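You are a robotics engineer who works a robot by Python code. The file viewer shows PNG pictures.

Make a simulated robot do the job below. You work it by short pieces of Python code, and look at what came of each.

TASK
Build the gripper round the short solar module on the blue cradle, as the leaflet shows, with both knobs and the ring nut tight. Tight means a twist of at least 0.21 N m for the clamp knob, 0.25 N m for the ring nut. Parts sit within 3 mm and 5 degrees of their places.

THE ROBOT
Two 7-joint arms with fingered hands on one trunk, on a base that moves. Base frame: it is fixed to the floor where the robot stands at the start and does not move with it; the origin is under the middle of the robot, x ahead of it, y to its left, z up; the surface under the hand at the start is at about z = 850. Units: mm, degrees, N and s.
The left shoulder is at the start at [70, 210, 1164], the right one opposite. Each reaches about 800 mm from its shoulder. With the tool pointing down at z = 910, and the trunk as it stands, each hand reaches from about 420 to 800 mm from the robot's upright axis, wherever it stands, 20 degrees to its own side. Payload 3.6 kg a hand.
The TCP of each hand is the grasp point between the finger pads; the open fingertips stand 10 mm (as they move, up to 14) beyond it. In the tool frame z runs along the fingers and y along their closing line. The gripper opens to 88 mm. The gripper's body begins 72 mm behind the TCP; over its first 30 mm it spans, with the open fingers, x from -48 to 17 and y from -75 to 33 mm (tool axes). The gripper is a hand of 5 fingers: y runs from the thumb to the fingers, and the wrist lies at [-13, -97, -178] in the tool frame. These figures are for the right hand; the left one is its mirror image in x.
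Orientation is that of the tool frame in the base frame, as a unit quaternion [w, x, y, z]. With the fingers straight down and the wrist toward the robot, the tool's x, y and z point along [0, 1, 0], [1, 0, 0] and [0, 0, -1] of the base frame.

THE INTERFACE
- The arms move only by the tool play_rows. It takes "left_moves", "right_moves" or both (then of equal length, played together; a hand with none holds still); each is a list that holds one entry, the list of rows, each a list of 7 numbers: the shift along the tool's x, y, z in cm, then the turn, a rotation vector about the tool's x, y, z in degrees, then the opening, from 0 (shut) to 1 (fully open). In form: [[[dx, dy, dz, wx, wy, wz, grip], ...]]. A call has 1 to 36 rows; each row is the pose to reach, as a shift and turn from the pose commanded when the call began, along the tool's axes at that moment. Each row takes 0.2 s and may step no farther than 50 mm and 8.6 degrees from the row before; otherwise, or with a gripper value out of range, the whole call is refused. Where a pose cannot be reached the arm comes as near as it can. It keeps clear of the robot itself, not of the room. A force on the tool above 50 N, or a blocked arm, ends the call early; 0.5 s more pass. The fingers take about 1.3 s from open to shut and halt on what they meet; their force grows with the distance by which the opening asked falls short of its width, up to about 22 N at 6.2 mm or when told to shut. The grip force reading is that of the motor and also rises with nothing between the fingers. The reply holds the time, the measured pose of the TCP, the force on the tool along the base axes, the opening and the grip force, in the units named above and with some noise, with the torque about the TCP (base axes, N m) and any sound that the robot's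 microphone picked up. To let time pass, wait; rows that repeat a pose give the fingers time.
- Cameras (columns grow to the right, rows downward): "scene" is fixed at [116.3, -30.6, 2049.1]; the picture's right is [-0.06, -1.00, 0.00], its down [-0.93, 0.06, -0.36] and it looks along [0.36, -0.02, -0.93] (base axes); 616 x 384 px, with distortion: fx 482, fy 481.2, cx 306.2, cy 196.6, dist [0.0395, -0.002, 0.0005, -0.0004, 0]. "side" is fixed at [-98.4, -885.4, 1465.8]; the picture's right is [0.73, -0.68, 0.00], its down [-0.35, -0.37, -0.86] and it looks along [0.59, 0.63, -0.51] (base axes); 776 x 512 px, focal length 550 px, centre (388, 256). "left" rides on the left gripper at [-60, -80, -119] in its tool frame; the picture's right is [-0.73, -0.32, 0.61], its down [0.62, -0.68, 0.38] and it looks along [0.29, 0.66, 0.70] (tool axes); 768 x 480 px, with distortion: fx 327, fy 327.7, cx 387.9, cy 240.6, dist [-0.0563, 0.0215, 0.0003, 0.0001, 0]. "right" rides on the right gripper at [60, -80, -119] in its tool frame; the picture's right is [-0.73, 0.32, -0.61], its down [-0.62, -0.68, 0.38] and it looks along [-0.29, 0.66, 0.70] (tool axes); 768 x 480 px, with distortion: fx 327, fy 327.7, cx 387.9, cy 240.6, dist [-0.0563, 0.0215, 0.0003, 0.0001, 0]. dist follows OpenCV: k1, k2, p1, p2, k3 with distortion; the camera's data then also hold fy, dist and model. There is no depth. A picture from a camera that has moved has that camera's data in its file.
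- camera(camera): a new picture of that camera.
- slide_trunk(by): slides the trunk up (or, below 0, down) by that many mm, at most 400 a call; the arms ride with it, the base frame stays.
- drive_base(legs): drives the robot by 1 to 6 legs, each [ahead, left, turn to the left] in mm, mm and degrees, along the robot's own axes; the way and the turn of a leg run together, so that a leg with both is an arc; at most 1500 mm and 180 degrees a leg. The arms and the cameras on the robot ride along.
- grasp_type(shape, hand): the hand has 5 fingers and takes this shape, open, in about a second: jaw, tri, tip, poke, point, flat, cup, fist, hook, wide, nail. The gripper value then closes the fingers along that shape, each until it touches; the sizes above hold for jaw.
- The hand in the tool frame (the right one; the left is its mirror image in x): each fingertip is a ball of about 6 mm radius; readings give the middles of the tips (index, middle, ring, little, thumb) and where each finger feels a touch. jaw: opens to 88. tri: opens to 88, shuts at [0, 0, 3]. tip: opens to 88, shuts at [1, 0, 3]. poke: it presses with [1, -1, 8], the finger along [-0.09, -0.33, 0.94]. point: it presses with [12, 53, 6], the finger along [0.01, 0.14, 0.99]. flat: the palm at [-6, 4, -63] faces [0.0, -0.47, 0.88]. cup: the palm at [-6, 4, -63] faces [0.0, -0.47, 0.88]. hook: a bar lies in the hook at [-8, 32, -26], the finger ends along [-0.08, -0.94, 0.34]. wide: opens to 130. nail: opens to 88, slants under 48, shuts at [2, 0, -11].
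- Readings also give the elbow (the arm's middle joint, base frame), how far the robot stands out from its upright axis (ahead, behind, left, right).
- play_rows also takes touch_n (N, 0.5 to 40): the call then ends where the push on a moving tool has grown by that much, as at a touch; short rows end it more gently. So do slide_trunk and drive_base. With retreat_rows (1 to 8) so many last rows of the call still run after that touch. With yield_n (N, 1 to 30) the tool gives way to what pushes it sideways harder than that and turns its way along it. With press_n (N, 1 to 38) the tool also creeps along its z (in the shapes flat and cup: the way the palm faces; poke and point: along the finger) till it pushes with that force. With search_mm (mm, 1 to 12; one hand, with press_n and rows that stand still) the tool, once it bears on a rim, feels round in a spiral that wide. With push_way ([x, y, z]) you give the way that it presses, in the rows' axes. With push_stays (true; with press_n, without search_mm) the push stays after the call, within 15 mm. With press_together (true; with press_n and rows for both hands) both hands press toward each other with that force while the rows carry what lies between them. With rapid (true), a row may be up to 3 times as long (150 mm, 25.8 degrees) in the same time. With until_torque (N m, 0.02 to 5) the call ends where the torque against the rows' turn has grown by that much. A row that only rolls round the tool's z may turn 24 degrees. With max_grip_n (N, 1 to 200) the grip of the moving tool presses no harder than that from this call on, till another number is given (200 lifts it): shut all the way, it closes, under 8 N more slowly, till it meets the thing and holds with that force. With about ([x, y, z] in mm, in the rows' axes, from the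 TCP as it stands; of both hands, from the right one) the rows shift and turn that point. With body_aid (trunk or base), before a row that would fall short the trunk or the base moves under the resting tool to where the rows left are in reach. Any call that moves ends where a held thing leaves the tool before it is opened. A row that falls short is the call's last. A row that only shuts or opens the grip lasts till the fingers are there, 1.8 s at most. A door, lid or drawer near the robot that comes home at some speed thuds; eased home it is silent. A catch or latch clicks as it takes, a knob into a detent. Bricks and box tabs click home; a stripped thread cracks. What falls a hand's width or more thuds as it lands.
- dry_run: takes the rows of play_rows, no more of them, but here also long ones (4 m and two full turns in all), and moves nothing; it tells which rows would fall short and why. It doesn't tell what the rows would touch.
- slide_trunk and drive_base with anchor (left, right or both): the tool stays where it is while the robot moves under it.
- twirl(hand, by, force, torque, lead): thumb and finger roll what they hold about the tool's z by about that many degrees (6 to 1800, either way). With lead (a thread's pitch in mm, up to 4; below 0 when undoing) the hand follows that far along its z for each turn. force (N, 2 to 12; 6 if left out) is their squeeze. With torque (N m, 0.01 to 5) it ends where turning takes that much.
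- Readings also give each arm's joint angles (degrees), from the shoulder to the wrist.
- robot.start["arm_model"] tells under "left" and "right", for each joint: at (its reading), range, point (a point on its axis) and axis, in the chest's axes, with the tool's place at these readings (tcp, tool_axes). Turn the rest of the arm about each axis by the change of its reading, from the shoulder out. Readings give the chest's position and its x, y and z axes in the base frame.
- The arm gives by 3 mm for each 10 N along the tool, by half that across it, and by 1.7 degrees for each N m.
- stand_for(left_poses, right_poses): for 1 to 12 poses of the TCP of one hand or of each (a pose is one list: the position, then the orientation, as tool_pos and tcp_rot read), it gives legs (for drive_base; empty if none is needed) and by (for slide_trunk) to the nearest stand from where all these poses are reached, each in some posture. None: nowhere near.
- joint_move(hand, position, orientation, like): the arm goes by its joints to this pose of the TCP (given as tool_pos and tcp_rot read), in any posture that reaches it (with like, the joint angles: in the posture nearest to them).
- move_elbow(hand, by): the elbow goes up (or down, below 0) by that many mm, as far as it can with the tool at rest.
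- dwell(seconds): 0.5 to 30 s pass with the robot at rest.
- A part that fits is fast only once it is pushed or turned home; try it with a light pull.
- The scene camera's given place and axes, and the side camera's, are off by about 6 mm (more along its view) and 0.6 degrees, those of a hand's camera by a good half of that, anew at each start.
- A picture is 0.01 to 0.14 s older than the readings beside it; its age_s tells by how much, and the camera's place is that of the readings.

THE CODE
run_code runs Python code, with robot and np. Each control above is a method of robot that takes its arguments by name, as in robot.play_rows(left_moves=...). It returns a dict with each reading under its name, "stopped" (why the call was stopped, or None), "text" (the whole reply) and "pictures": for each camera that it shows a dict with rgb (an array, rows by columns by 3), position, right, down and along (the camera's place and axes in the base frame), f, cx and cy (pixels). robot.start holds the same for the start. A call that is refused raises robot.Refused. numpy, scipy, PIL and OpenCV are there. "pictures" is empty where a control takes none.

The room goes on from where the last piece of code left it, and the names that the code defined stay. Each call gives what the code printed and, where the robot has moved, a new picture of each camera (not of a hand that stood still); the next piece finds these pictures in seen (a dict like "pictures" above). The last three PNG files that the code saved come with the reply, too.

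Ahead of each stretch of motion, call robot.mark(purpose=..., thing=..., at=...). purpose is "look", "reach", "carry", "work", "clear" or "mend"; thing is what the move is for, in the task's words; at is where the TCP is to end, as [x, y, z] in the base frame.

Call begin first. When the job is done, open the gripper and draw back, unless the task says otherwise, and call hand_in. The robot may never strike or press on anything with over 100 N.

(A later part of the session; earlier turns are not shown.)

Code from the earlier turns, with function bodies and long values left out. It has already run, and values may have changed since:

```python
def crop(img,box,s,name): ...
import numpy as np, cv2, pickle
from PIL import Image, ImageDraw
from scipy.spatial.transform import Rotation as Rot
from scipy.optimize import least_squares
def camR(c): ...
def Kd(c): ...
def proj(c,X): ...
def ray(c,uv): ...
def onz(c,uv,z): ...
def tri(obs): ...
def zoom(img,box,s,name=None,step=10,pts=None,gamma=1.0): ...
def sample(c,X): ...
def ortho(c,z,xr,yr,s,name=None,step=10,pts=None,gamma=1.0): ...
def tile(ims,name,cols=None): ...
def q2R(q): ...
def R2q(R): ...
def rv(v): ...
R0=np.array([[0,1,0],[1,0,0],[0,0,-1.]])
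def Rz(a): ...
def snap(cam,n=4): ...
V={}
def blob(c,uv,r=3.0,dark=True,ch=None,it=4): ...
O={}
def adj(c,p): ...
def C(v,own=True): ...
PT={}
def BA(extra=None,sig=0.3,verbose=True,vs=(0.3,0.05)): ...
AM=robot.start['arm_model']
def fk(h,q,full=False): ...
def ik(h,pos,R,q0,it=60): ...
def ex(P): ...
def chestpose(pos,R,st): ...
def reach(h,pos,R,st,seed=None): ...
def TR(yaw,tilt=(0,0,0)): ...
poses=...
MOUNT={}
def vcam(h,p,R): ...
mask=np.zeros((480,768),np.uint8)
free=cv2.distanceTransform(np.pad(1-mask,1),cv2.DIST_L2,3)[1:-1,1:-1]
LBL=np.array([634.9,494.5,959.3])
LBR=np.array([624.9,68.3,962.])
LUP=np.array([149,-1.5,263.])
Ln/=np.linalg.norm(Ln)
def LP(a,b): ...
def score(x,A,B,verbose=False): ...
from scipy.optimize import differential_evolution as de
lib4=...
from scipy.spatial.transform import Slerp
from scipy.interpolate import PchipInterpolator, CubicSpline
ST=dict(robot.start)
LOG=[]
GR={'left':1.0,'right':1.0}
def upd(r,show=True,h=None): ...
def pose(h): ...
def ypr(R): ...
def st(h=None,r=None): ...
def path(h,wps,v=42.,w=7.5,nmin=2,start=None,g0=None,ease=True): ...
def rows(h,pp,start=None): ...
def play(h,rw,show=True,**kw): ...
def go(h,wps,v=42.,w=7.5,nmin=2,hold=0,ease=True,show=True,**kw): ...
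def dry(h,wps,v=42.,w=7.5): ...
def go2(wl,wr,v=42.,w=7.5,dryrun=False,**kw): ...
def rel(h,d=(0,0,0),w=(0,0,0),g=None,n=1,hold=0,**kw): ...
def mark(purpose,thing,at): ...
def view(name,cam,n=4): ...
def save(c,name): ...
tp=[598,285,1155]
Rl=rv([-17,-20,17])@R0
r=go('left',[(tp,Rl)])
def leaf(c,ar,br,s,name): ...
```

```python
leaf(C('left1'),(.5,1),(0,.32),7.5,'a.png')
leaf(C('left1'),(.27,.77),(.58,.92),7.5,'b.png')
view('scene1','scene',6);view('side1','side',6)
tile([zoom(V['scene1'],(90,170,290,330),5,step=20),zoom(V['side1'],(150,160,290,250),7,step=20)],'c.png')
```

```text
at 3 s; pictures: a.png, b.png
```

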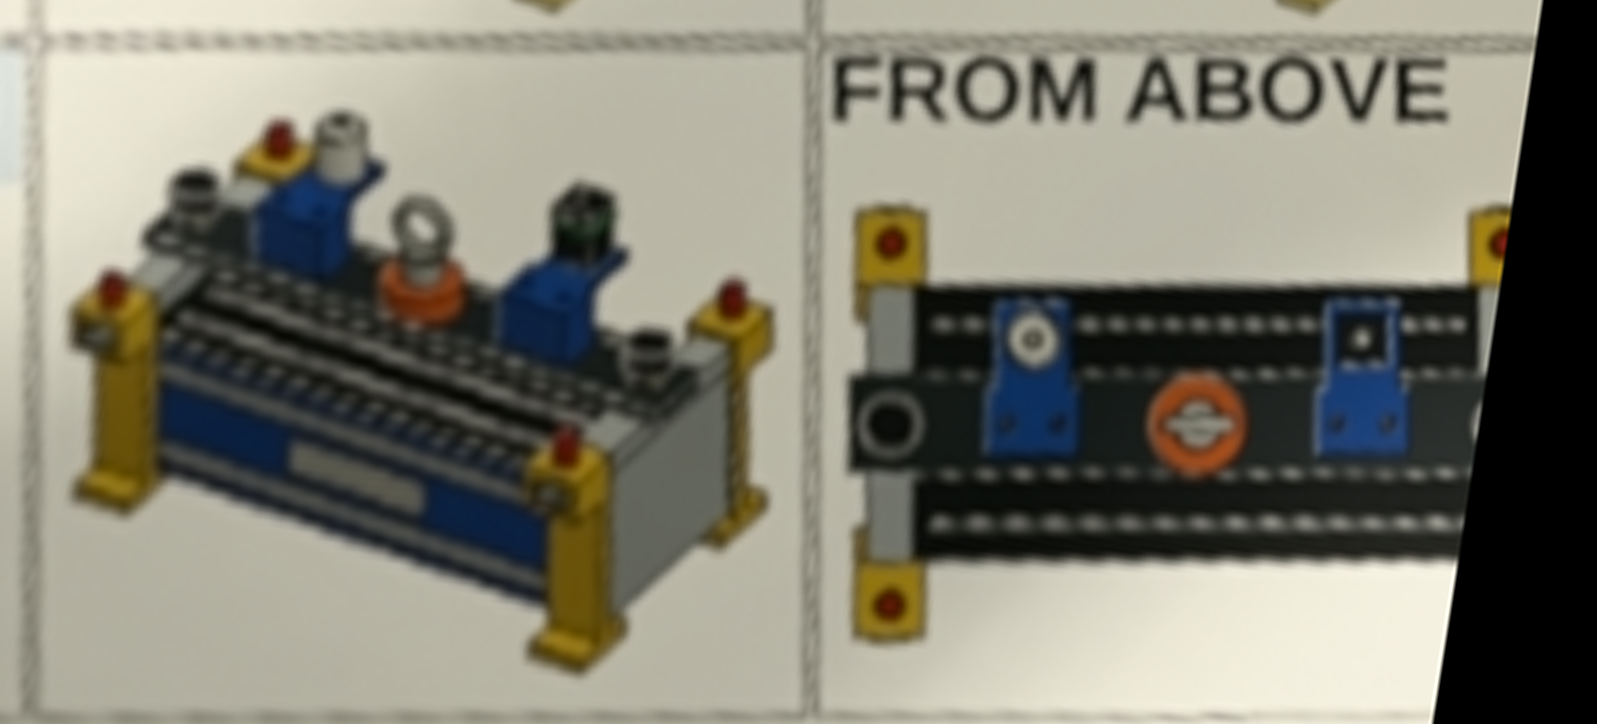

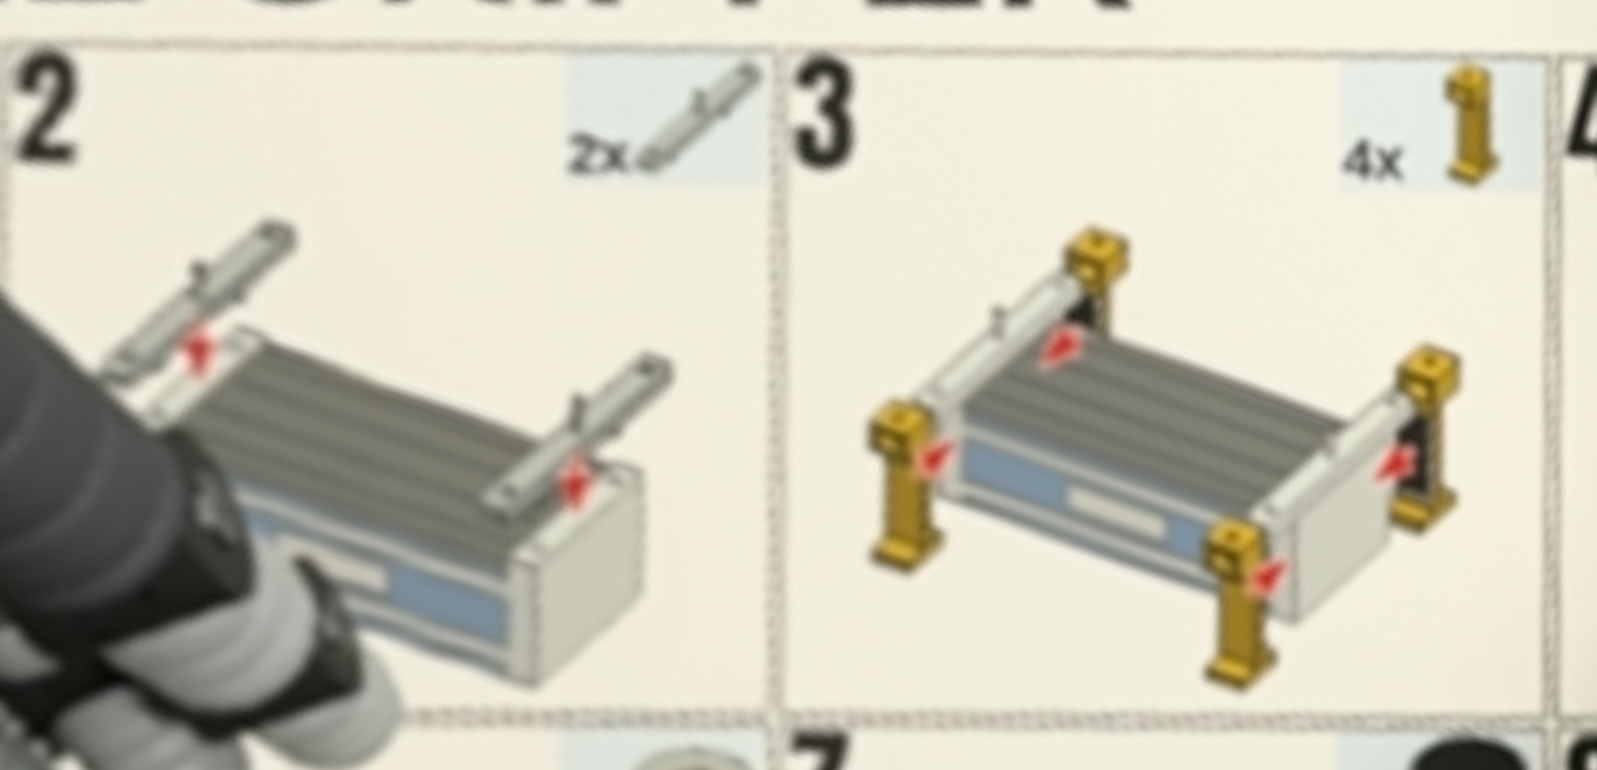

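View /workdir/runs/start0/c.png

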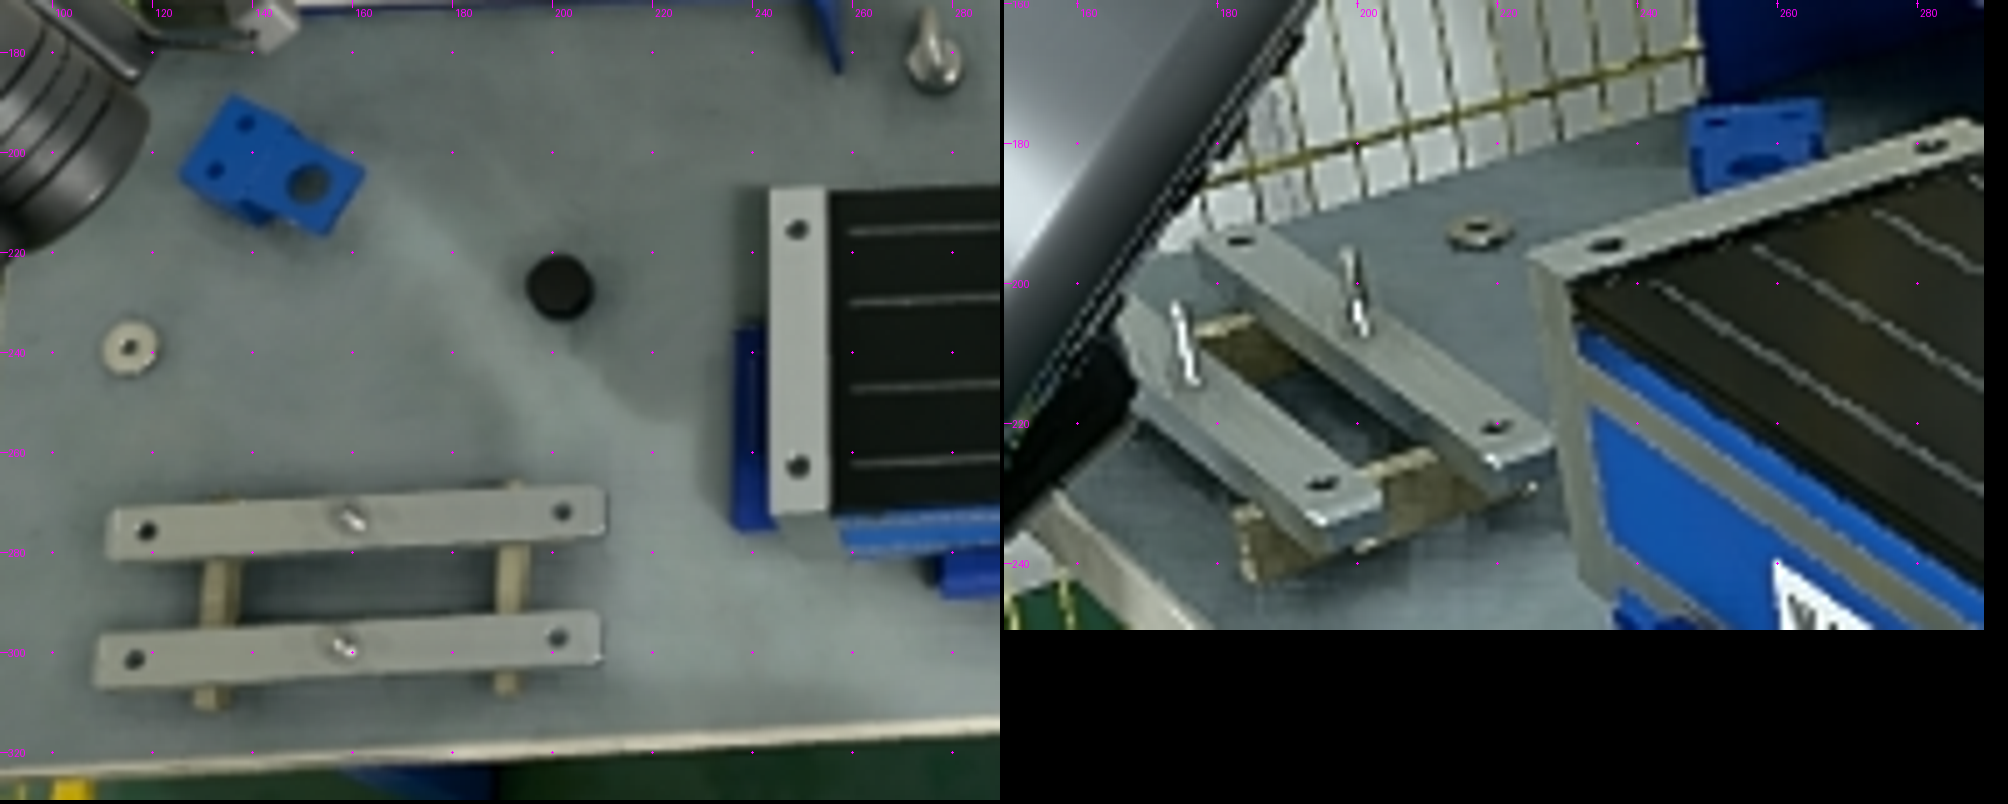

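```python
c=V['left1']; print(c['tR'].T@(c['position']-c['tp']), np.degrees(Rot.from_matrix((camR(c)@c['tR'])@MOUNT['left'][1].T).as_rotvec()))
for k,uv in dict(mLF=(249,215.5),cFL=(119,275.7),k2a=(138.7,194.2),k2b=(132.5,203.7)).items(): O['scene0'][k]=blob(V['scene1'],uv,3)
BA(ex,verbose=2)
for k in('cFL','cFR','cNR','mLF','mLN','mRF','mRN'): print(k,PT[k])
cF=(PT['cFL']+PT['cFR'])/2; print(cF)
for p,y in [((388,302,886),-1),((327,303,886),-1),((429,77,1005),-91),((422,-260,1005),-91),((422,-260,1060),-91)]:
    print(reach('left',p,TR(y),(0,-70,0,100)))
mark('reach','cross bar',cF+[0,0,75])
upd(robot.slide_trunk(by=100))
upd(robot.drive_base(legs=[[0,-70,0]]))
upd(robot.grasp_type(shape='tri',hand='left'),False); print(ST['left_fingertips'])
wp=[(cF+[20,-10,170],TR(0),.75),(cF+[0,0,70],TR(-1),.6)]
dry('left',wp)
```

```text
[ -61.58  -79.68 -118.51] [ 0.02  0.   -0.13]
scene [ 0.65  0.89  5.77 -0.09  0.03  0.05] +- [2.54 2.63 3.73 0.15 0.14 0.14]
side [ 1.28 -1.8  -1.71 -0.01 -0.08 -0.16] +- [2.48 2.2  3.91 0.1  0.14 0.12]
left [ 0.89  2.76  1.32 -0.02  0.4   0.13] +- [1.73 1.63 1.72 0.15 0.15 0.13]
right [ 2.48 -1.22 -0.61 -0.03  0.35 -0.21] +- [1.64 1.63 1.77 0.14 0.14 0.13]
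scene0 rms 0.14  {}
side0 rms 0.20  {}
left0 rms 0.07 [ 0.02  0.05  0.01 -0.    0.02  0.01] {}
right0 rms 0.07 [ 0.05 -0.02 -0.01 -0.    0.01 -0.01] {}
cFL [390.23 400.93 888.35]
cFR [386.71 203.68 888.42]
cNR [325.9  204.28 888.91]
mLF [ 483.65   75.78 1000.98]
mLN [ 373.5    77.39 1000.76]
mRF [ 477.02 -260.74 1000.82]
mRN [ 366.82 -258.87 1000.78]
[388.47 302.3  888.38]
(array([ 27.52,  88.27, -69.1 , 120.64,  21.11, -33.62,  70.83]), np.float64(2.5421149729252077e-13), np.float64(23.359143866183388), array([ 94.34, 517.19, -27.7 ]))
(array([ 25.55,  96.28, -77.44, 128.67,   2.06, -31.97,  88.79]), np.float64(5.362597410144533e-13), np.float64(15.33268752156252), array([ 71.67, 519.45,   7.32]))
(array([ 68.39,  58.14, -78.47, 111.48, 102.7 , -59.88, -46.05]), np.float64(1.8852829216231156e-13), np.float64(21.11576002714132), array([243.54, 456.86, -63.09]))
(array([ 75.97,   1.61, -88.24,  83.63,  82.85, -53.38, -11.46]), np.float64(1.1368683772161603e-13), np.float64(24.613610662900815), array([366.88, 190.91, -73.19]))
(array([ 84.17,   1.94, -88.1 ,  85.59,  89.67, -54.67,  -9.23]), np.float64(2.8421709430404007e-13), np.float64(24.944808934758857), array([374.4 , 192.73, -29.77]))
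t=5.1 stopped=None base=[1.6, -0.3, 0.1] chest z=1262.0
  left [ 596.   287.4 1254.3] ypr [ 17.2  -17.02 -19.77] F [0.3, -0.4, 0.2] T [0.01, 0.0, -0.01] w 87.6 g 0.1 q [ 135.   63. -124.  108.   66.  -51.   80.]
  right [ 354.7 -339.7 1369.7] ypr [0.   0.16 0.  ] F [0.5, 0.0, -0.3] T [-0.02, 0.0, 0.01] w 87.6 g 0.1 q [ 28. 121.  13. 116. 119. -79.  29.]
t=7.0 stopped=None base=[-1.6, -70.0, 0.0] chest z=1262.4
  left [ 597.5  218.  1255. ] ypr [ 17.2  -17.08 -19.86] F [0.7, 0.0, -0.4] T [-0.02, -0.02, -0.03] w 87.6 g 0.1 q [ 135.   63. -124.  108.   66.  -51.   80.]
  right [ 354.5 -408.4 1369.2] ypr [0.   0.16 0.  ] F [0.3, -0.5, -0.6] T [-0.03, -0.04, 0.01] w 87.6 g 0.0 q [ 28. 121.  13. 116. 119. -79.  29.]
[[-7.2, 48.8, 2.3], [7.2, 50.0, 3.3], [20.3, -5.9, -43.8], [31.3, -7.7, -46.9], [-0.4, -50.3, 0.9]]
11 rows: every row is in reach
left fingertips at the last pose, as now bent (base frame): [[438.0, 294.0, 956.0], [439.0, 307.0, 955.0], [383.0, 322.0, 1002.0], [381.0, 332.0, 1005.0], [339.0, 302.0, 957.0]]
at 8 s; pictures: scene, right, left, side
```

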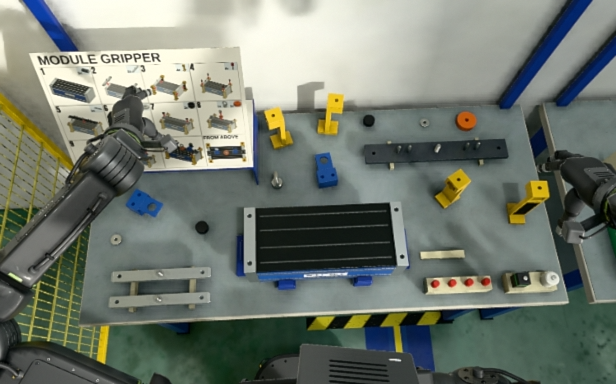

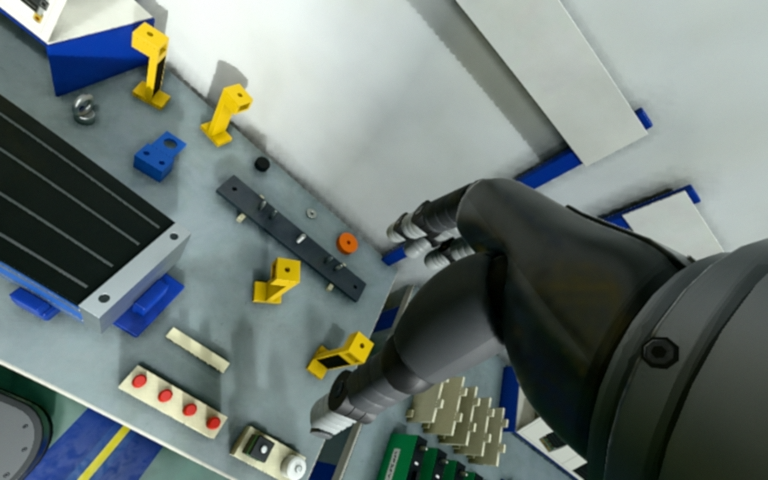

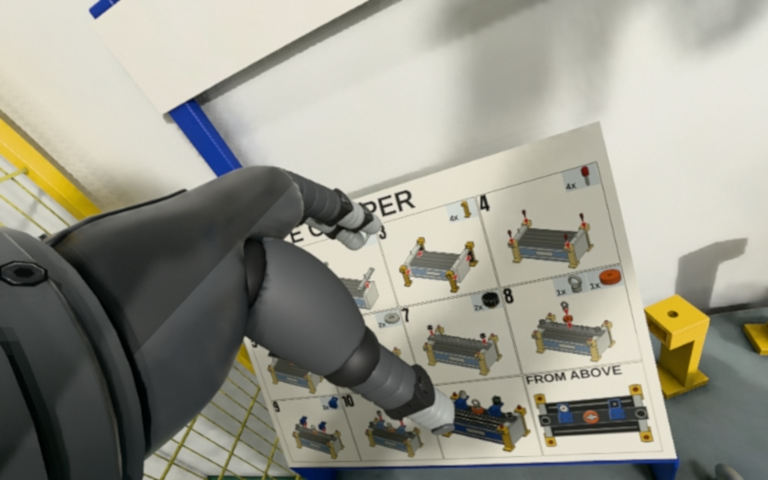

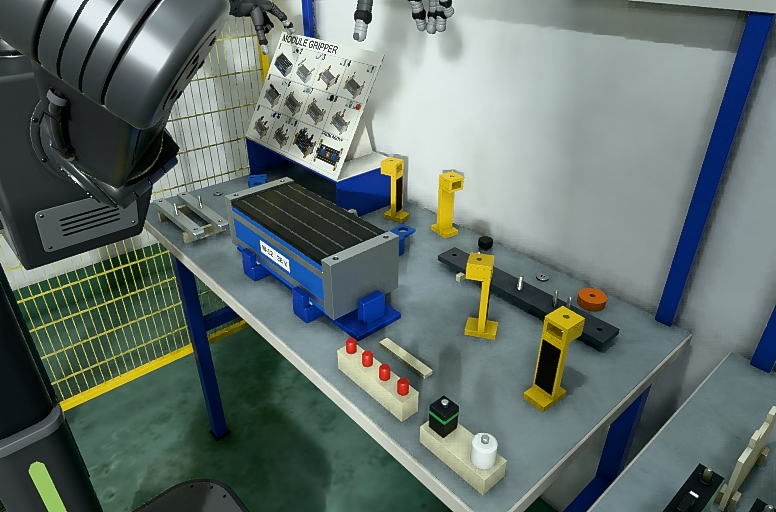

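```python
def camtcp(c):
    h=c['cam']; R=camR(c).T@MOUNT[h][1]; m=np.array([-60 if h=='left' else 60,-80,-119.])
    return c['position']-R@m,R
for n,h in(('left2','left'),('right2','right')):
    c=view(n,h,5); p,R=camtcp(c); print(h,p,c['tp'],ypr(R),ypr(c['tR']),c['_ps'])
view('scene2','scene',6);view('side2','side',6)
r=go('left',wp)
c=view('left3','left',5); p,R=camtcp(c); print(p,c['tp'],ypr(R),ypr(c['tR']), 'aim',wp[-1][0]); print(ST['left_fingertips'])
zoom(c,(300,40,768,480),2.5,'a.png',step=20,pts=proj(C('left3'),[PT[k] for k in PT]))
```

```text
left [ 596.44  216.73 1254.17] [ 595.6  217.3 1254.7] [ 17.19 -17.05 -19.68] [ 17.2  -17.02 -19.77] [array([ 494.,  163., 1358.]), array([ 494.,  163., 1358.]), array([ 494.,  163., 1358.]), array([ 494.,  163., 1358.]), array([ 494.,  163., 1358.])]
right [ 353.79 -409.96 1369.54] [ 354.2 -410.4 1370.1] [-0.09  0.2   0.07] [0.   0.16 0.  ] [array([ 274.3, -350. , 1488.9]), array([ 274.3, -350. , 1488.9]), array([ 274.3, -350. , 1488.9]), array([ 274.3, -350. , 1488.9]), array([ 274.3, -350. , 1488.9])]
t=10.8 stopped=None base=[-1.6, -70.0, 0.0] chest z=1262.6
  left [390.6 302.5 960.3] ypr [-0.65  0.    0.  ] F [-0.8, 0.2, 1.5] T [-0.01, -0.01, -0.01] w 52.3 g 0.0 q [  96.   98. -123.  129.   41.  -42.   52.]
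   * left joints allow a turn about the tool's z of [20.0, -50.0]
[389.54 301.49 959.33] [390.6 302.5 960.3] [-0.86 -0.02  0.09] [-0.65  0.    0.  ] aim [388.47 302.3  958.38]
[[-6.9, 32.2, 4.3], [6.8, 32.5, 3.1], [21.2, -6.1, -45.9], [30.9, -6.9, -52.1], [-0.2, -33.5, 3.1]]
at 11 s; pictures: scene, left, side, a.png
```

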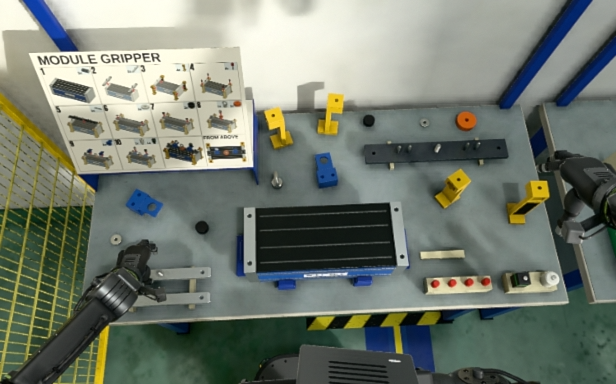

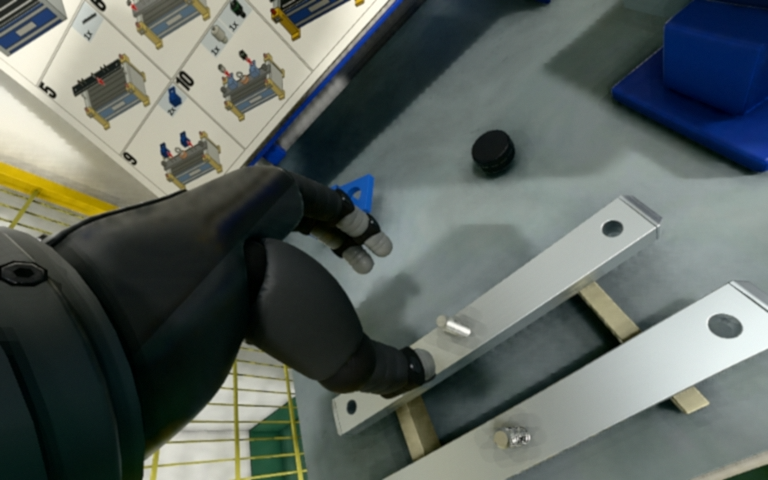

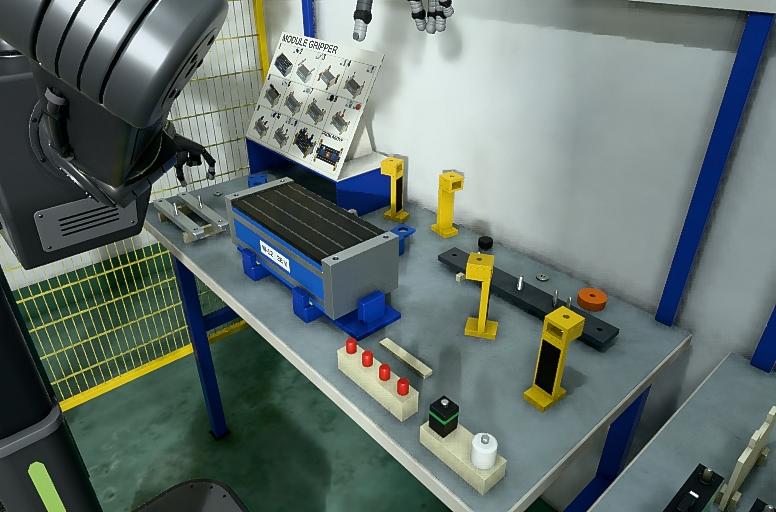

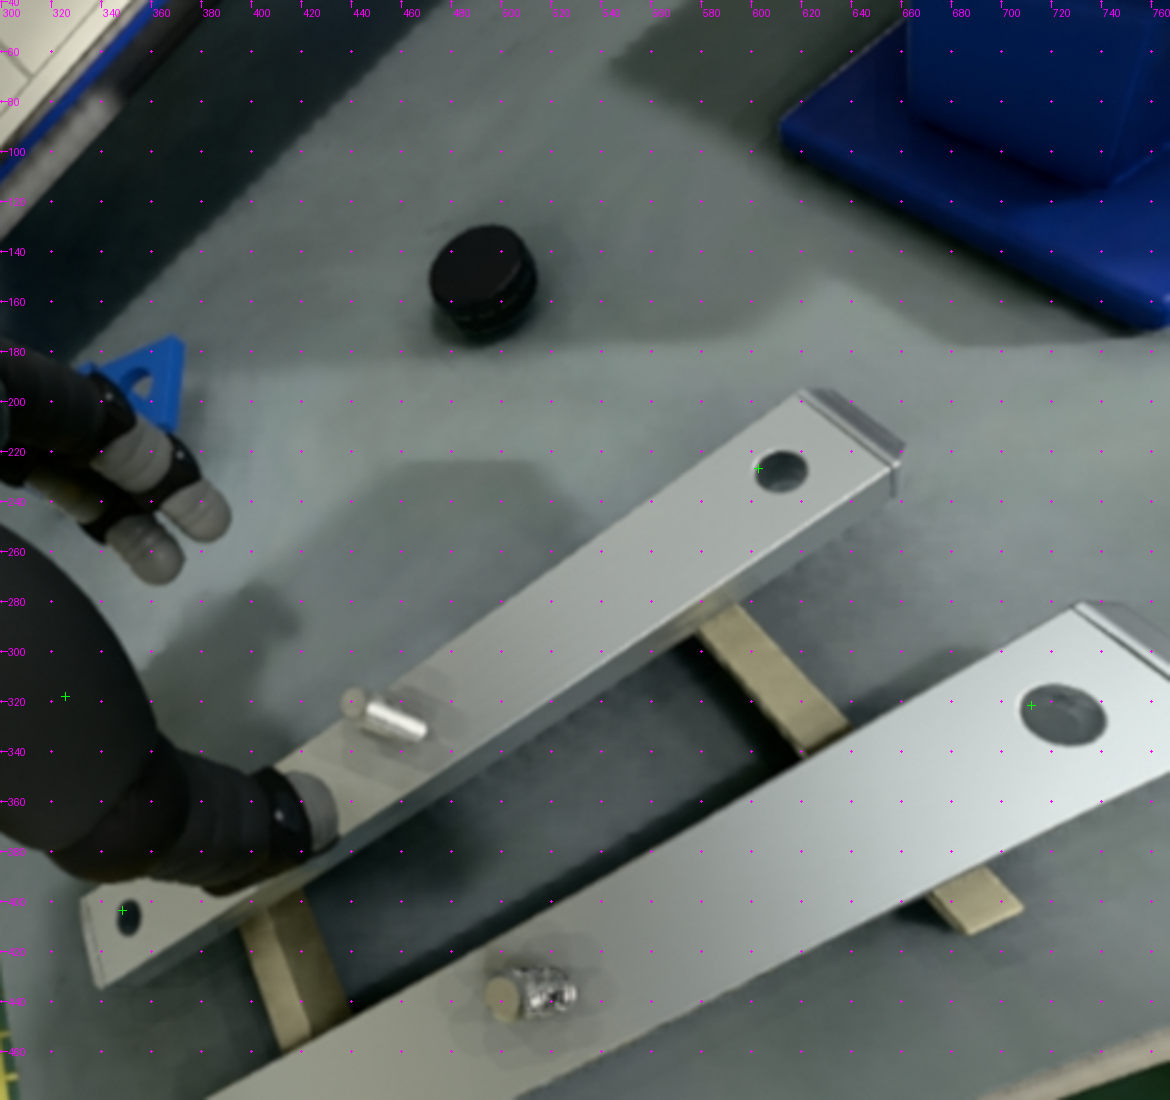

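```python
lib5=r'''
def circ(c,X,r,srch=4.,pol=0,ch=None,fixr=False,ret_img=False,dr=1.2,arc=None):
    "centre of a level circle of radius about r near X; returns centre (3), radius, rms, pixel"
    X=np.array(X,float); g=np.asarray(c['rgb'],np.float32); g=g if ch is None else (g@np.array(ch,np.float32))[...,None]
    cc=dict(c); cc['rgb']=g
    th=np.radians(np.linspace(*(arc or (0,355)),72)); U=np.c_[np.cos(th),np.sin(th),0*th]
    def smp(P):
        a=sample(cc,P); return a if a.ndim==3 else a[...,None]
    def edge(a): 
        return np.linalg.norm(a,axis=-1) if pol==0 else pol*a.mean(-1)
    px=np.linalg.norm(X-c['position'])/c['f']; e=max(.35,px*.7)
    if srch>0:
        d=np.arange(-srch,srch+.01,max(.4,srch/16)); D=np.array([(a,b,0) for a in d for b in d])
        s=edge(smp(X+D[:,None]+U[None]*(r+e))-smp(X+D[:,None]+U[None]*(r-e)))
        s=np.sign(s)*np.sqrt(np.abs(s)); X=X+D[np.argmax(s.mean(1))]
    rr=r
    for it in range(3):
        t=np.linspace(-1,1,25)*max(dr,px); Rr=rr+t
        s=edge(smp(X+U[:,None]*(Rr+e*.7)[None,:,None])-smp(X+U[:,None]*(Rr-e*.7)[None,:,None]))
        mx=s.max(1); w=np.clip(s-.7*mx[:,None],0,None)+1e-9; re=(w*Rr).sum(1)/w.sum(1); W=np.sqrt(np.clip(mx/np.median(mx),0,1))
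        f=lambda p:W*(U[:,0]*p[0]+U[:,1]*p[1]+(r if fixr else p[2])-re)
        o=least_squares(f,[0,0,rr],loss='soft_l1',f_scale=.15*max(px,.5)); X=X+[o.x[0],o.x[1],0]; rr=r if fixr else o.x[2]
    out=(X,rr,np.sqrt(np.mean(o.fun**2)),proj(c,X)[0])
    if ret_img:
        m=r+6; im=ortho(c,X[2],(X[0]-m,X[0]+m),(X[1]-m,X[1]+m),100/m,step=0); d=ImageDraw.Draw(im); k=rr*100/m
        d.ellipse([100-k,100-k,100+k,100+k],outline=(0,255,0)); return out+(im,)
    return out
def obs(v,items,srch=6.,name='a.png',pol=1):
    ims=[]
    for k,r in items.items():
        X=PT[k] if np.isscalar(r) else r[1]; rr=r if np.isscalar(r) else r[0]
        o=circ(C(v),X,rr,srch,pol,ret_img=True); O.setdefault(v,{})[k]=o[3]; ImageDraw.Draw(o[4]).text((2,2),v+' '+k,fill=(255,0,255)); ims.append(o[4])
        print(v,k,o[0],'d',o[0]-X,'r %.2f rms %.2f'%o[1:3])
    if name: tile(ims,name,min(7,len(ims)))
    return ims
MR={'left':[],'right':[]}; MP={'left':[],'right':[]}
CUR={}
def sync(h):
    c=robot.camera(camera=h)['pictures'][h]; c['cam']=h
    p=np.array(ST[h+'_tool_pos'],float); R=q2R(ST[h+'_tcp_rot'])
    MR[h].append(camR(c)@R); MP[h].append(R.T@(c['position']-p)); CUR[h]=c
def mountR(h):
    M=np.diag([-1.,1,1]); N=np.diag([-1.,1,1]); o='right' if h=='left' else 'left'
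    return Rot.from_matrix(MR[h]+[N@m@M for m in MR[o]]).mean().as_matrix()
def camtcp(c):
    h=c['cam']; R=camR(c).T@mountR(h); m=np.array([-60 if h=='left' else 60,-80,-119.])
    return c['position']-R@m,R
def pose(h):
    if h not in CUR: sync(h)
    return camtcp(CUR[h])
def upd(r,show=True,h=None):
    for k,v in r.items():
        if k not in('pictures',): ST[k]=v
    LOG.append({k:v for k,v in r.items() if k!='pictures'}); CUR.clear()
    if show: st(h,r)
    return r
'''
open('lib.py','a').write(lib5); exec(lib5)
for n in('left0','right0'):
    h=n[:-1]; MR[h].append(MOUNT[h][1]); MP[h].append(MOUNT[h][0])
for n in('left1','left2','right2','left3'):
    c=V[n]; MR[c['cam']].append(camR(c)@c['tR']); MP[c['cam']].append(c['tR'].T@(c['position']-c['tp']))
print(mountR('left'),np.mean(MP['left'],0),np.mean(MP['right'],0))
for n in('left0','right0','left1','left2','right2','left3'):
    V[n]['tp'],V[n]['tR']=camtcp(V[n]); print(n,V[n]['tp'],ypr(V[n]['tR']))
ims=obs('left3',dict(cFR=4,cFL=4,cNR=4),name=None)
ims+=obs('left2',dict(J1=4),name=None)
ims+=obs('right2',dict(mRF=4.5,mRN=4.5,J1=4,J2=4,J3=4,J4=4,bL=4,bR=4,orange=4,k1a=3.5,k1b=3.5),name=None)
ims+=obs('left0',dict(mLF=4.5,mLN=4.5,J1=4,J2=4,cFR=4),name=None)
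ims+=obs('right0',dict(mRF=4.5,mRN=4.5,J1=4,J2=4,J3=4),name=None)
tile(ims,'a.png',7)
O['side0']['cNL']=blob(V['side2'],proj(C('side0'),[328.7,401.9,888.5])[0],2.5)
BA(ex)
```

```text
[[-0.73 -0.32  0.61]
 [ 0.62 -0.68  0.38]
 [ 0.29  0.66  0.7 ]] [ -60.64  -79.79 -118.57] [  60.73  -80.4  -118.99]
left0 [ 410.45   44.74 1246.8 ] [ 0.1   0.07 -0.1 ]
right0 [ 354.2  -339.18 1269.72] [0.08 0.09 0.15]
left1 [ 596.39  286.   1155.01] [ 17.23 -16.97 -19.7 ]
left2 [ 596.34  216.8  1254.12] [ 17.29 -17.03 -19.73]
right2 [ 353.86 -409.71 1369.46] [-0.    0.21  0.14]
left3 [389.47 301.6  959.33] [-0.76 -0.04  0.08]
left3 cFR [383.21 201.3  888.42] d [-3.5  -2.38  0.  ] r 4.75 rms 0.06
left3 cFL [387.34 399.56 888.35] d [-2.89 -1.37  0.  ] r 4.61 rms 0.08
left3 cNR [322.74 202.41 888.91] d [-3.17 -1.87  0.  ] r 4.95 rms 0.04
left2 J1 [740.13  13.09 996.7 ] d [-5.88  1.3   0.  ] r 4.42 rms 0.11
right2 mRF [ 476.74 -261.53 1000.82] d [-0.29 -0.79  0.  ] r 4.79 rms 0.08
right2 mRN [ 366.75 -259.8  1000.78] d [-0.07 -0.93  0.  ] r 4.97 rms 0.16
right2 J1 [744.45  10.74 996.7 ] d [-1.56 -1.06  0.  ] r 4.42 rms 0.15
right2 J2 [ 778.22 -150.24  996.74] d [-1.25 -1.09  0.  ] r 4.30 rms 0.12
right2 J3 [ 543.21 -417.58  996.7 ] d [-0.88 -0.39  0.  ] r 3.99 rms 0.30
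right2 J4 [ 510.71 -599.53  996.66] d [-1.15  1.1   0.  ] r 4.17 rms 0.09
right2 bL [ 684.37 -249.24  874.86] d [-0.97 -0.59  0.  ] r 3.88 rms 0.25
right2 bR [ 677.74 -584.86  874.85] d [-1.63  0.4   0.  ] r 3.74 rms 0.25
right2 orange [ 773.43 -519.62  867.06] d [-1.42 -0.12  0.  ] r 4.63 rms 0.16
right2 k1a [ 618.06 -105.19  888.95] d [-0.8  -0.68  0.  ] r 4.14 rms 0.21
right2 k1b [ 620.85 -133.68  890.07] d [-0.95 -1.27  0.  ] r 4.08 rms 0.15
left0 mLF [ 483.84   75.67 1000.98] d [ 0.19 -0.11  0.  ] r 4.73 rms 0.19
left0 mLN [ 373.6    77.41 1000.76] d [0.1  0.02 0.  ] r 5.02 rms 0.13
left0 J1 [746.02  11.96 996.7 ] d [0.01 0.16 0.  ] r 4.21 rms 0.21
left0 J2 [ 779.77 -149.11  996.74] d [0.29 0.04 0.  ] r 4.26 rms 0.19
left0 cFR [386.6  203.57 888.42] d [-0.11 -0.1   0.  ] r 4.44 rms 0.12
right0 mRF [ 476.98 -260.7  1000.82] d [-0.05  0.04  0.  ] r 4.80 rms 0.13
right0 mRN [ 366.96 -258.91 1000.78] d [ 0.15 -0.04  0.  ] r 5.03 rms 0.09
right0 J1 [745.92  11.99 996.7 ] d [-0.09  0.19  0.  ] r 4.30 rms 0.25
right0 J2 [ 779.9  -148.82  996.74] d [0.42 0.33 0.  ] r 4.27 rms 0.22
right0 J3 [ 544.04 -416.94  996.7 ] d [-0.04  0.26  0.  ] r 4.28 rms 0.21
scene [ 0.86  0.03 12.35 -0.3   0.11 -0.08] +- [2.33 2.49 1.93 0.14 0.11 0.1 ]
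side [ 3.28 -0.61  3.06 -0.03 -0.29 -0.21] +- [2.23 1.95 2.96 0.09 0.1  0.11]
left [ 2.2   1.5   2.05 -0.32  0.67  0.03] +- [1.19 1.4  1.58 0.1  0.13 0.1 ]
right [ 1.83 -0.5   0.14 -0.09  0.23 -0.39] +- [1.57 1.54 1.52 0.13 0.11 0.09]
scene0 rms 0.17  {}
side0 rms 0.19  {}
left0 rms 0.08 [ 0.19  0.27 -0.19 -0.04  0.06  0.02] {}
right0 rms 0.06 [ 0.08  0.19  0.08 -0.04  0.01 -0.02] {}
left2 rms 0.08 [-0.06 -0.08  0.08  0.02 -0.02 -0.01] {}
right2 rms 0.10 [-0.05 -0.2  -0.08  0.04 -0.    0.01] {}
left3 rms 0.05 [-0.09 -0.16  0.14  0.02 -0.01 -0.01] {}
J1 [740.15  10.03 996.03] [2.17 1.53 1.35]
J2 [ 774.28 -149.62  995.98] [2.3  1.65 1.37]
J3 [ 541.54 -416.88  996.05] [2.04 1.78 1.37]
J4 [ 509.75 -599.13  995.99] [2.19 2.07 1.38]
bL [ 680.5  -249.08  875.34] [2.26 1.72 1.56]
bR [ 675.35 -583.52  875.35] [2.52 2.23 1.58]
cFL [386.07 395.93 888.78] [1.82 1.72 1.65]
cFR [382.85 199.77 888.64] [1.73 1.36 1.36]
cNL [326.31 396.72 888.24] [1.87 1.78 1.72]
cNR [322.81 200.58 888.93] [1.68 1.36 1.43]
k1a [ 613.97 -105.98  889.78] [2.14 1.54 1.75]
k1b [ 617.29 -133.78  890.32] [2.15 1.56 1.74]
mLF [ 480.68   73.29 1000.17] [1.78 1.38 1.33]
mLN [371.11  74.76 999.91] [1.7  1.35 1.32]
mRF [ 474.68 -261.32  999.99] [1.88 1.53 1.3 ]
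mRN [ 364.97 -259.78  999.94] [1.79 1.49 1.32]
orange [ 769.89 -517.93  867.59] [2.69 2.19 1.85]
wL [489.   425.84 852.84] [1.87 1.72 1.26]
wR [ 777.87 -405.95  852.77] [2.7  2.06 1.39]
at 11 s; pictures: a.png
```

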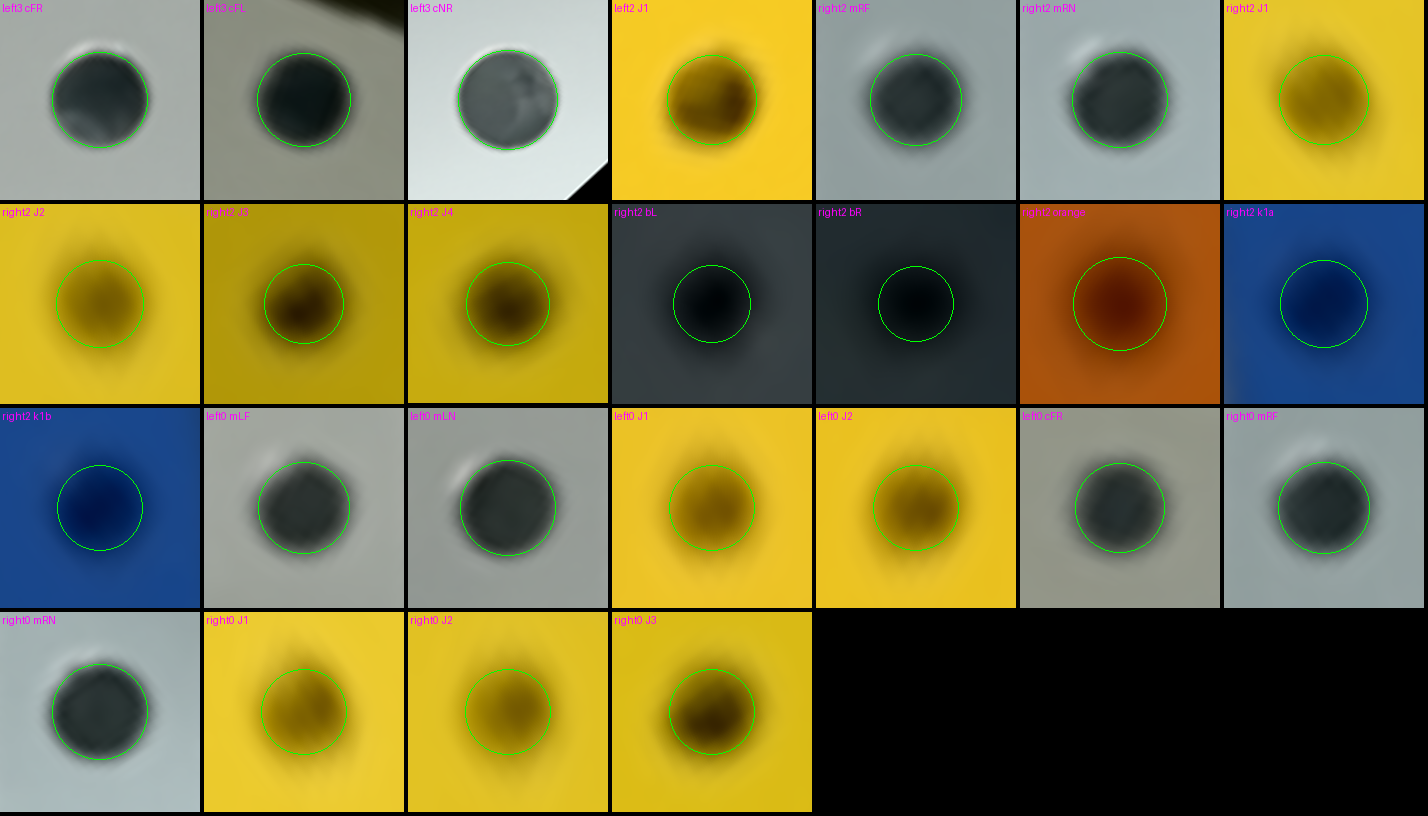

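```python
lib6=r'''
def draw(c,box,s,lines=(),balls=(),name=None,step=0,gamma=1.0,pts=None):
    im=zoom(c,box,s,step=step,gamma=gamma,pts=None if pts is None else proj(c,pts)); d=ImageDraw.Draw(im); o=np.array([round(box[0]),round(box[1])])
    for L in lines:
        L=np.array(L,float); L=np.concatenate([np.linspace(a,b,8) for a,b in zip(L[:-1],L[1:])])
        d.line([tuple(p) for p in (proj(c,L)-o+.5)*s],fill=(0,255,0))
    for X,r in balls:
        v=X-c['position'];v/=np.linalg.norm(v);a=np.cross(v,[.3,.5,.8]);a/=np.linalg.norm(a);b=np.cross(v,a);t=np.linspace(0,2*np.pi,40)
        d.line([tuple(p) for p in (proj(c,X+r*(np.outer(np.cos(t),a)+np.outer(np.sin(t),b)))-o+.5)*s],fill=(255,0,0))
    if name: im.save(name)
    return im
def ring(X,r): t=np.linspace(0,2*np.pi,25); return np.array(X)+r*np.c_[np.cos(t),np.sin(t),0*t]
def boxl(c0,R,lo,hi):
    P=np.array([[x,y,z] for z in(lo[2],hi[2]) for x,y in((lo[0],lo[1]),(hi[0],lo[1]),(hi[0],hi[1]),(lo[0],hi[1]))],float)@R.T+c0
    return [P[[0,1,2,3,0]],P[[4,5,6,7,4]]]+[P[[i,i+4]] for i in range(4)]
def tips(h,c=None):
    p,R=pose(h) if c is None else (c['tp'],c['tR']); return p+np.array(ST[h+'_fingertips'])@R.T
'''
open('lib.py','a').write(lib6); exec(lib6)
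c=C('left3')
cF=(PT['cFL']+PT['cFR'])/2; d=PT['cFL']-PT['cFR']; yaw=np.degrees(np.arctan2(-d[0],d[1])); print(cF,yaw,np.linalg.norm(d))
ims=[draw(c,(320,200,460,400),5,balls=[(t,6) for t in tips('left',V['left3'])],gamma=.6),
 draw(c,(420,180,680,400),4,lines=boxl(cF,Rz(yaw),(-12,-114,-12),(12,114,0))+[ring(cF,3),ring(cF+[0,0,30],3)],gamma=.8)]
tile(ims,'x.png'); Image.open('x.png').crop((0,0,2080,1000)).resize((1872,900)).save('a.png')
```

```text
[384.46 297.85 888.71] -0.941072669574783 196.18457554838335
at 11 s; pictures: a.png
```

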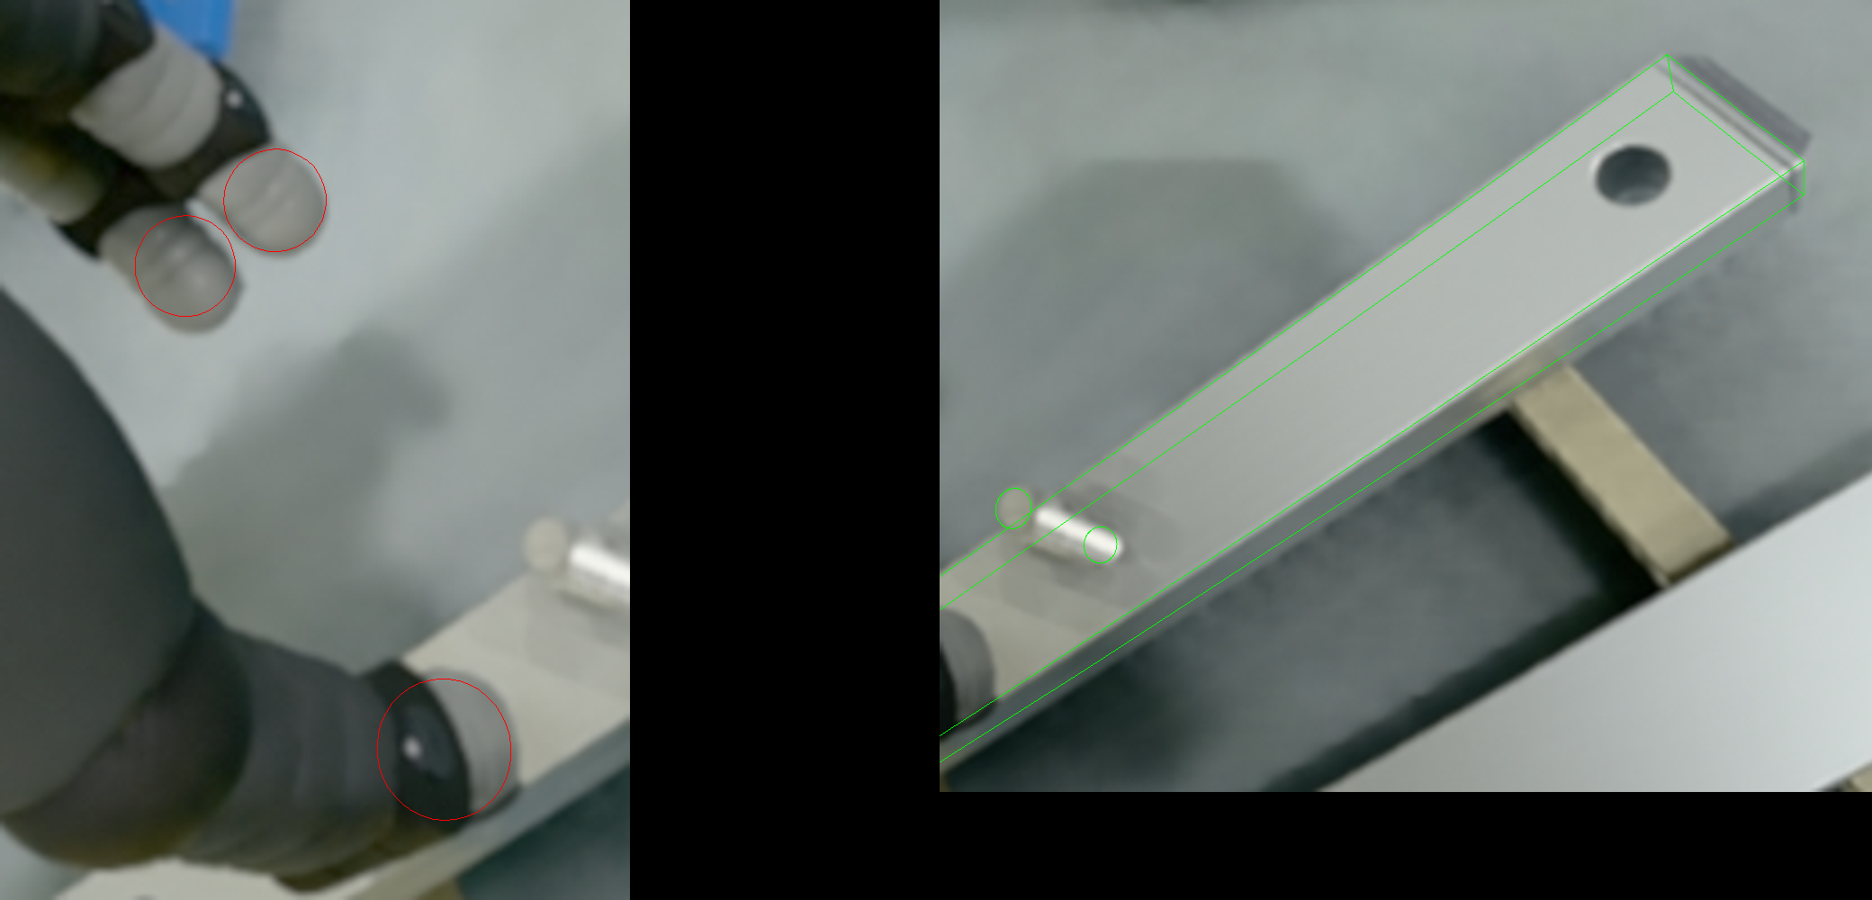

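```python
g=np.array([cF[0],cF[1],886.]); Rg=TR(yaw)
mark('reach','cross bar',g)
go('left',[(g+[0,0,30],Rg,.48),(g,Rg,.48)],v=28)
view('left4','left',3)
rel('left',g=0.0)
print(ST['left_fingertips'])
c=view('left5','left',4)
obs('left4',dict(cFR=4.8),name=None)
o=circ(C('left5'),PT['cFR'],4.8,6,1);print(o)
```

```text
t=12.5 stopped=None base=[-1.6, -70.0, 0.0] chest z=1262.6
  left [384.51 297.46 885.08] ypr [-1.2   0.07  0.07] F [0.3, 1.3, 0.7] T [-0.01, 0.0, -0.02] w 42.1 g 0.1 q [  89.   89. -132.  122.   18.  -33.   75.]
   * left joints allow a turn about the tool's z of [10.0, -110.0]
t=14.2 stopped=None base=[-1.6, -70.0, 0.0] chest z=1262.6
  left [386.21 298.67 885.85] ypr [-1.23  0.03 -0.  ] F [0.4, -0.7, 0.4] T [0.0, -0.05, -0.01] w 21.7 g 21.8 q [  89.   89. -132.  122.   18.  -33.   75.]
   * left_mean force [0.42, -0.02, 0.17]
   * left_touch [[-7.3, 14.6, 2.6], [7.6, 13.3, 3.2], None, None, [-0.1, -11.3, 1.3]]
   * left joints allow a turn about the tool's z of [10.0, -110.0]
[[-7.1, 16.5, 2.6], [8.0, 16.8, 3.1], [21.4, -5.4, -48.6], [30.3, -6.9, -54.6], [0.3, -14.7, 1.6]]
left4 cFR [382.36 200.1  888.64] d [-0.49  0.33  0.  ] r 4.55 rms 0.07
(array([384.44, 200.61, 888.64]), np.float64(4.616245830027994), np.float64(0.08528619174385856), array([569.83, 144.88]))
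at 14 s; pictures: scene, left, side
```

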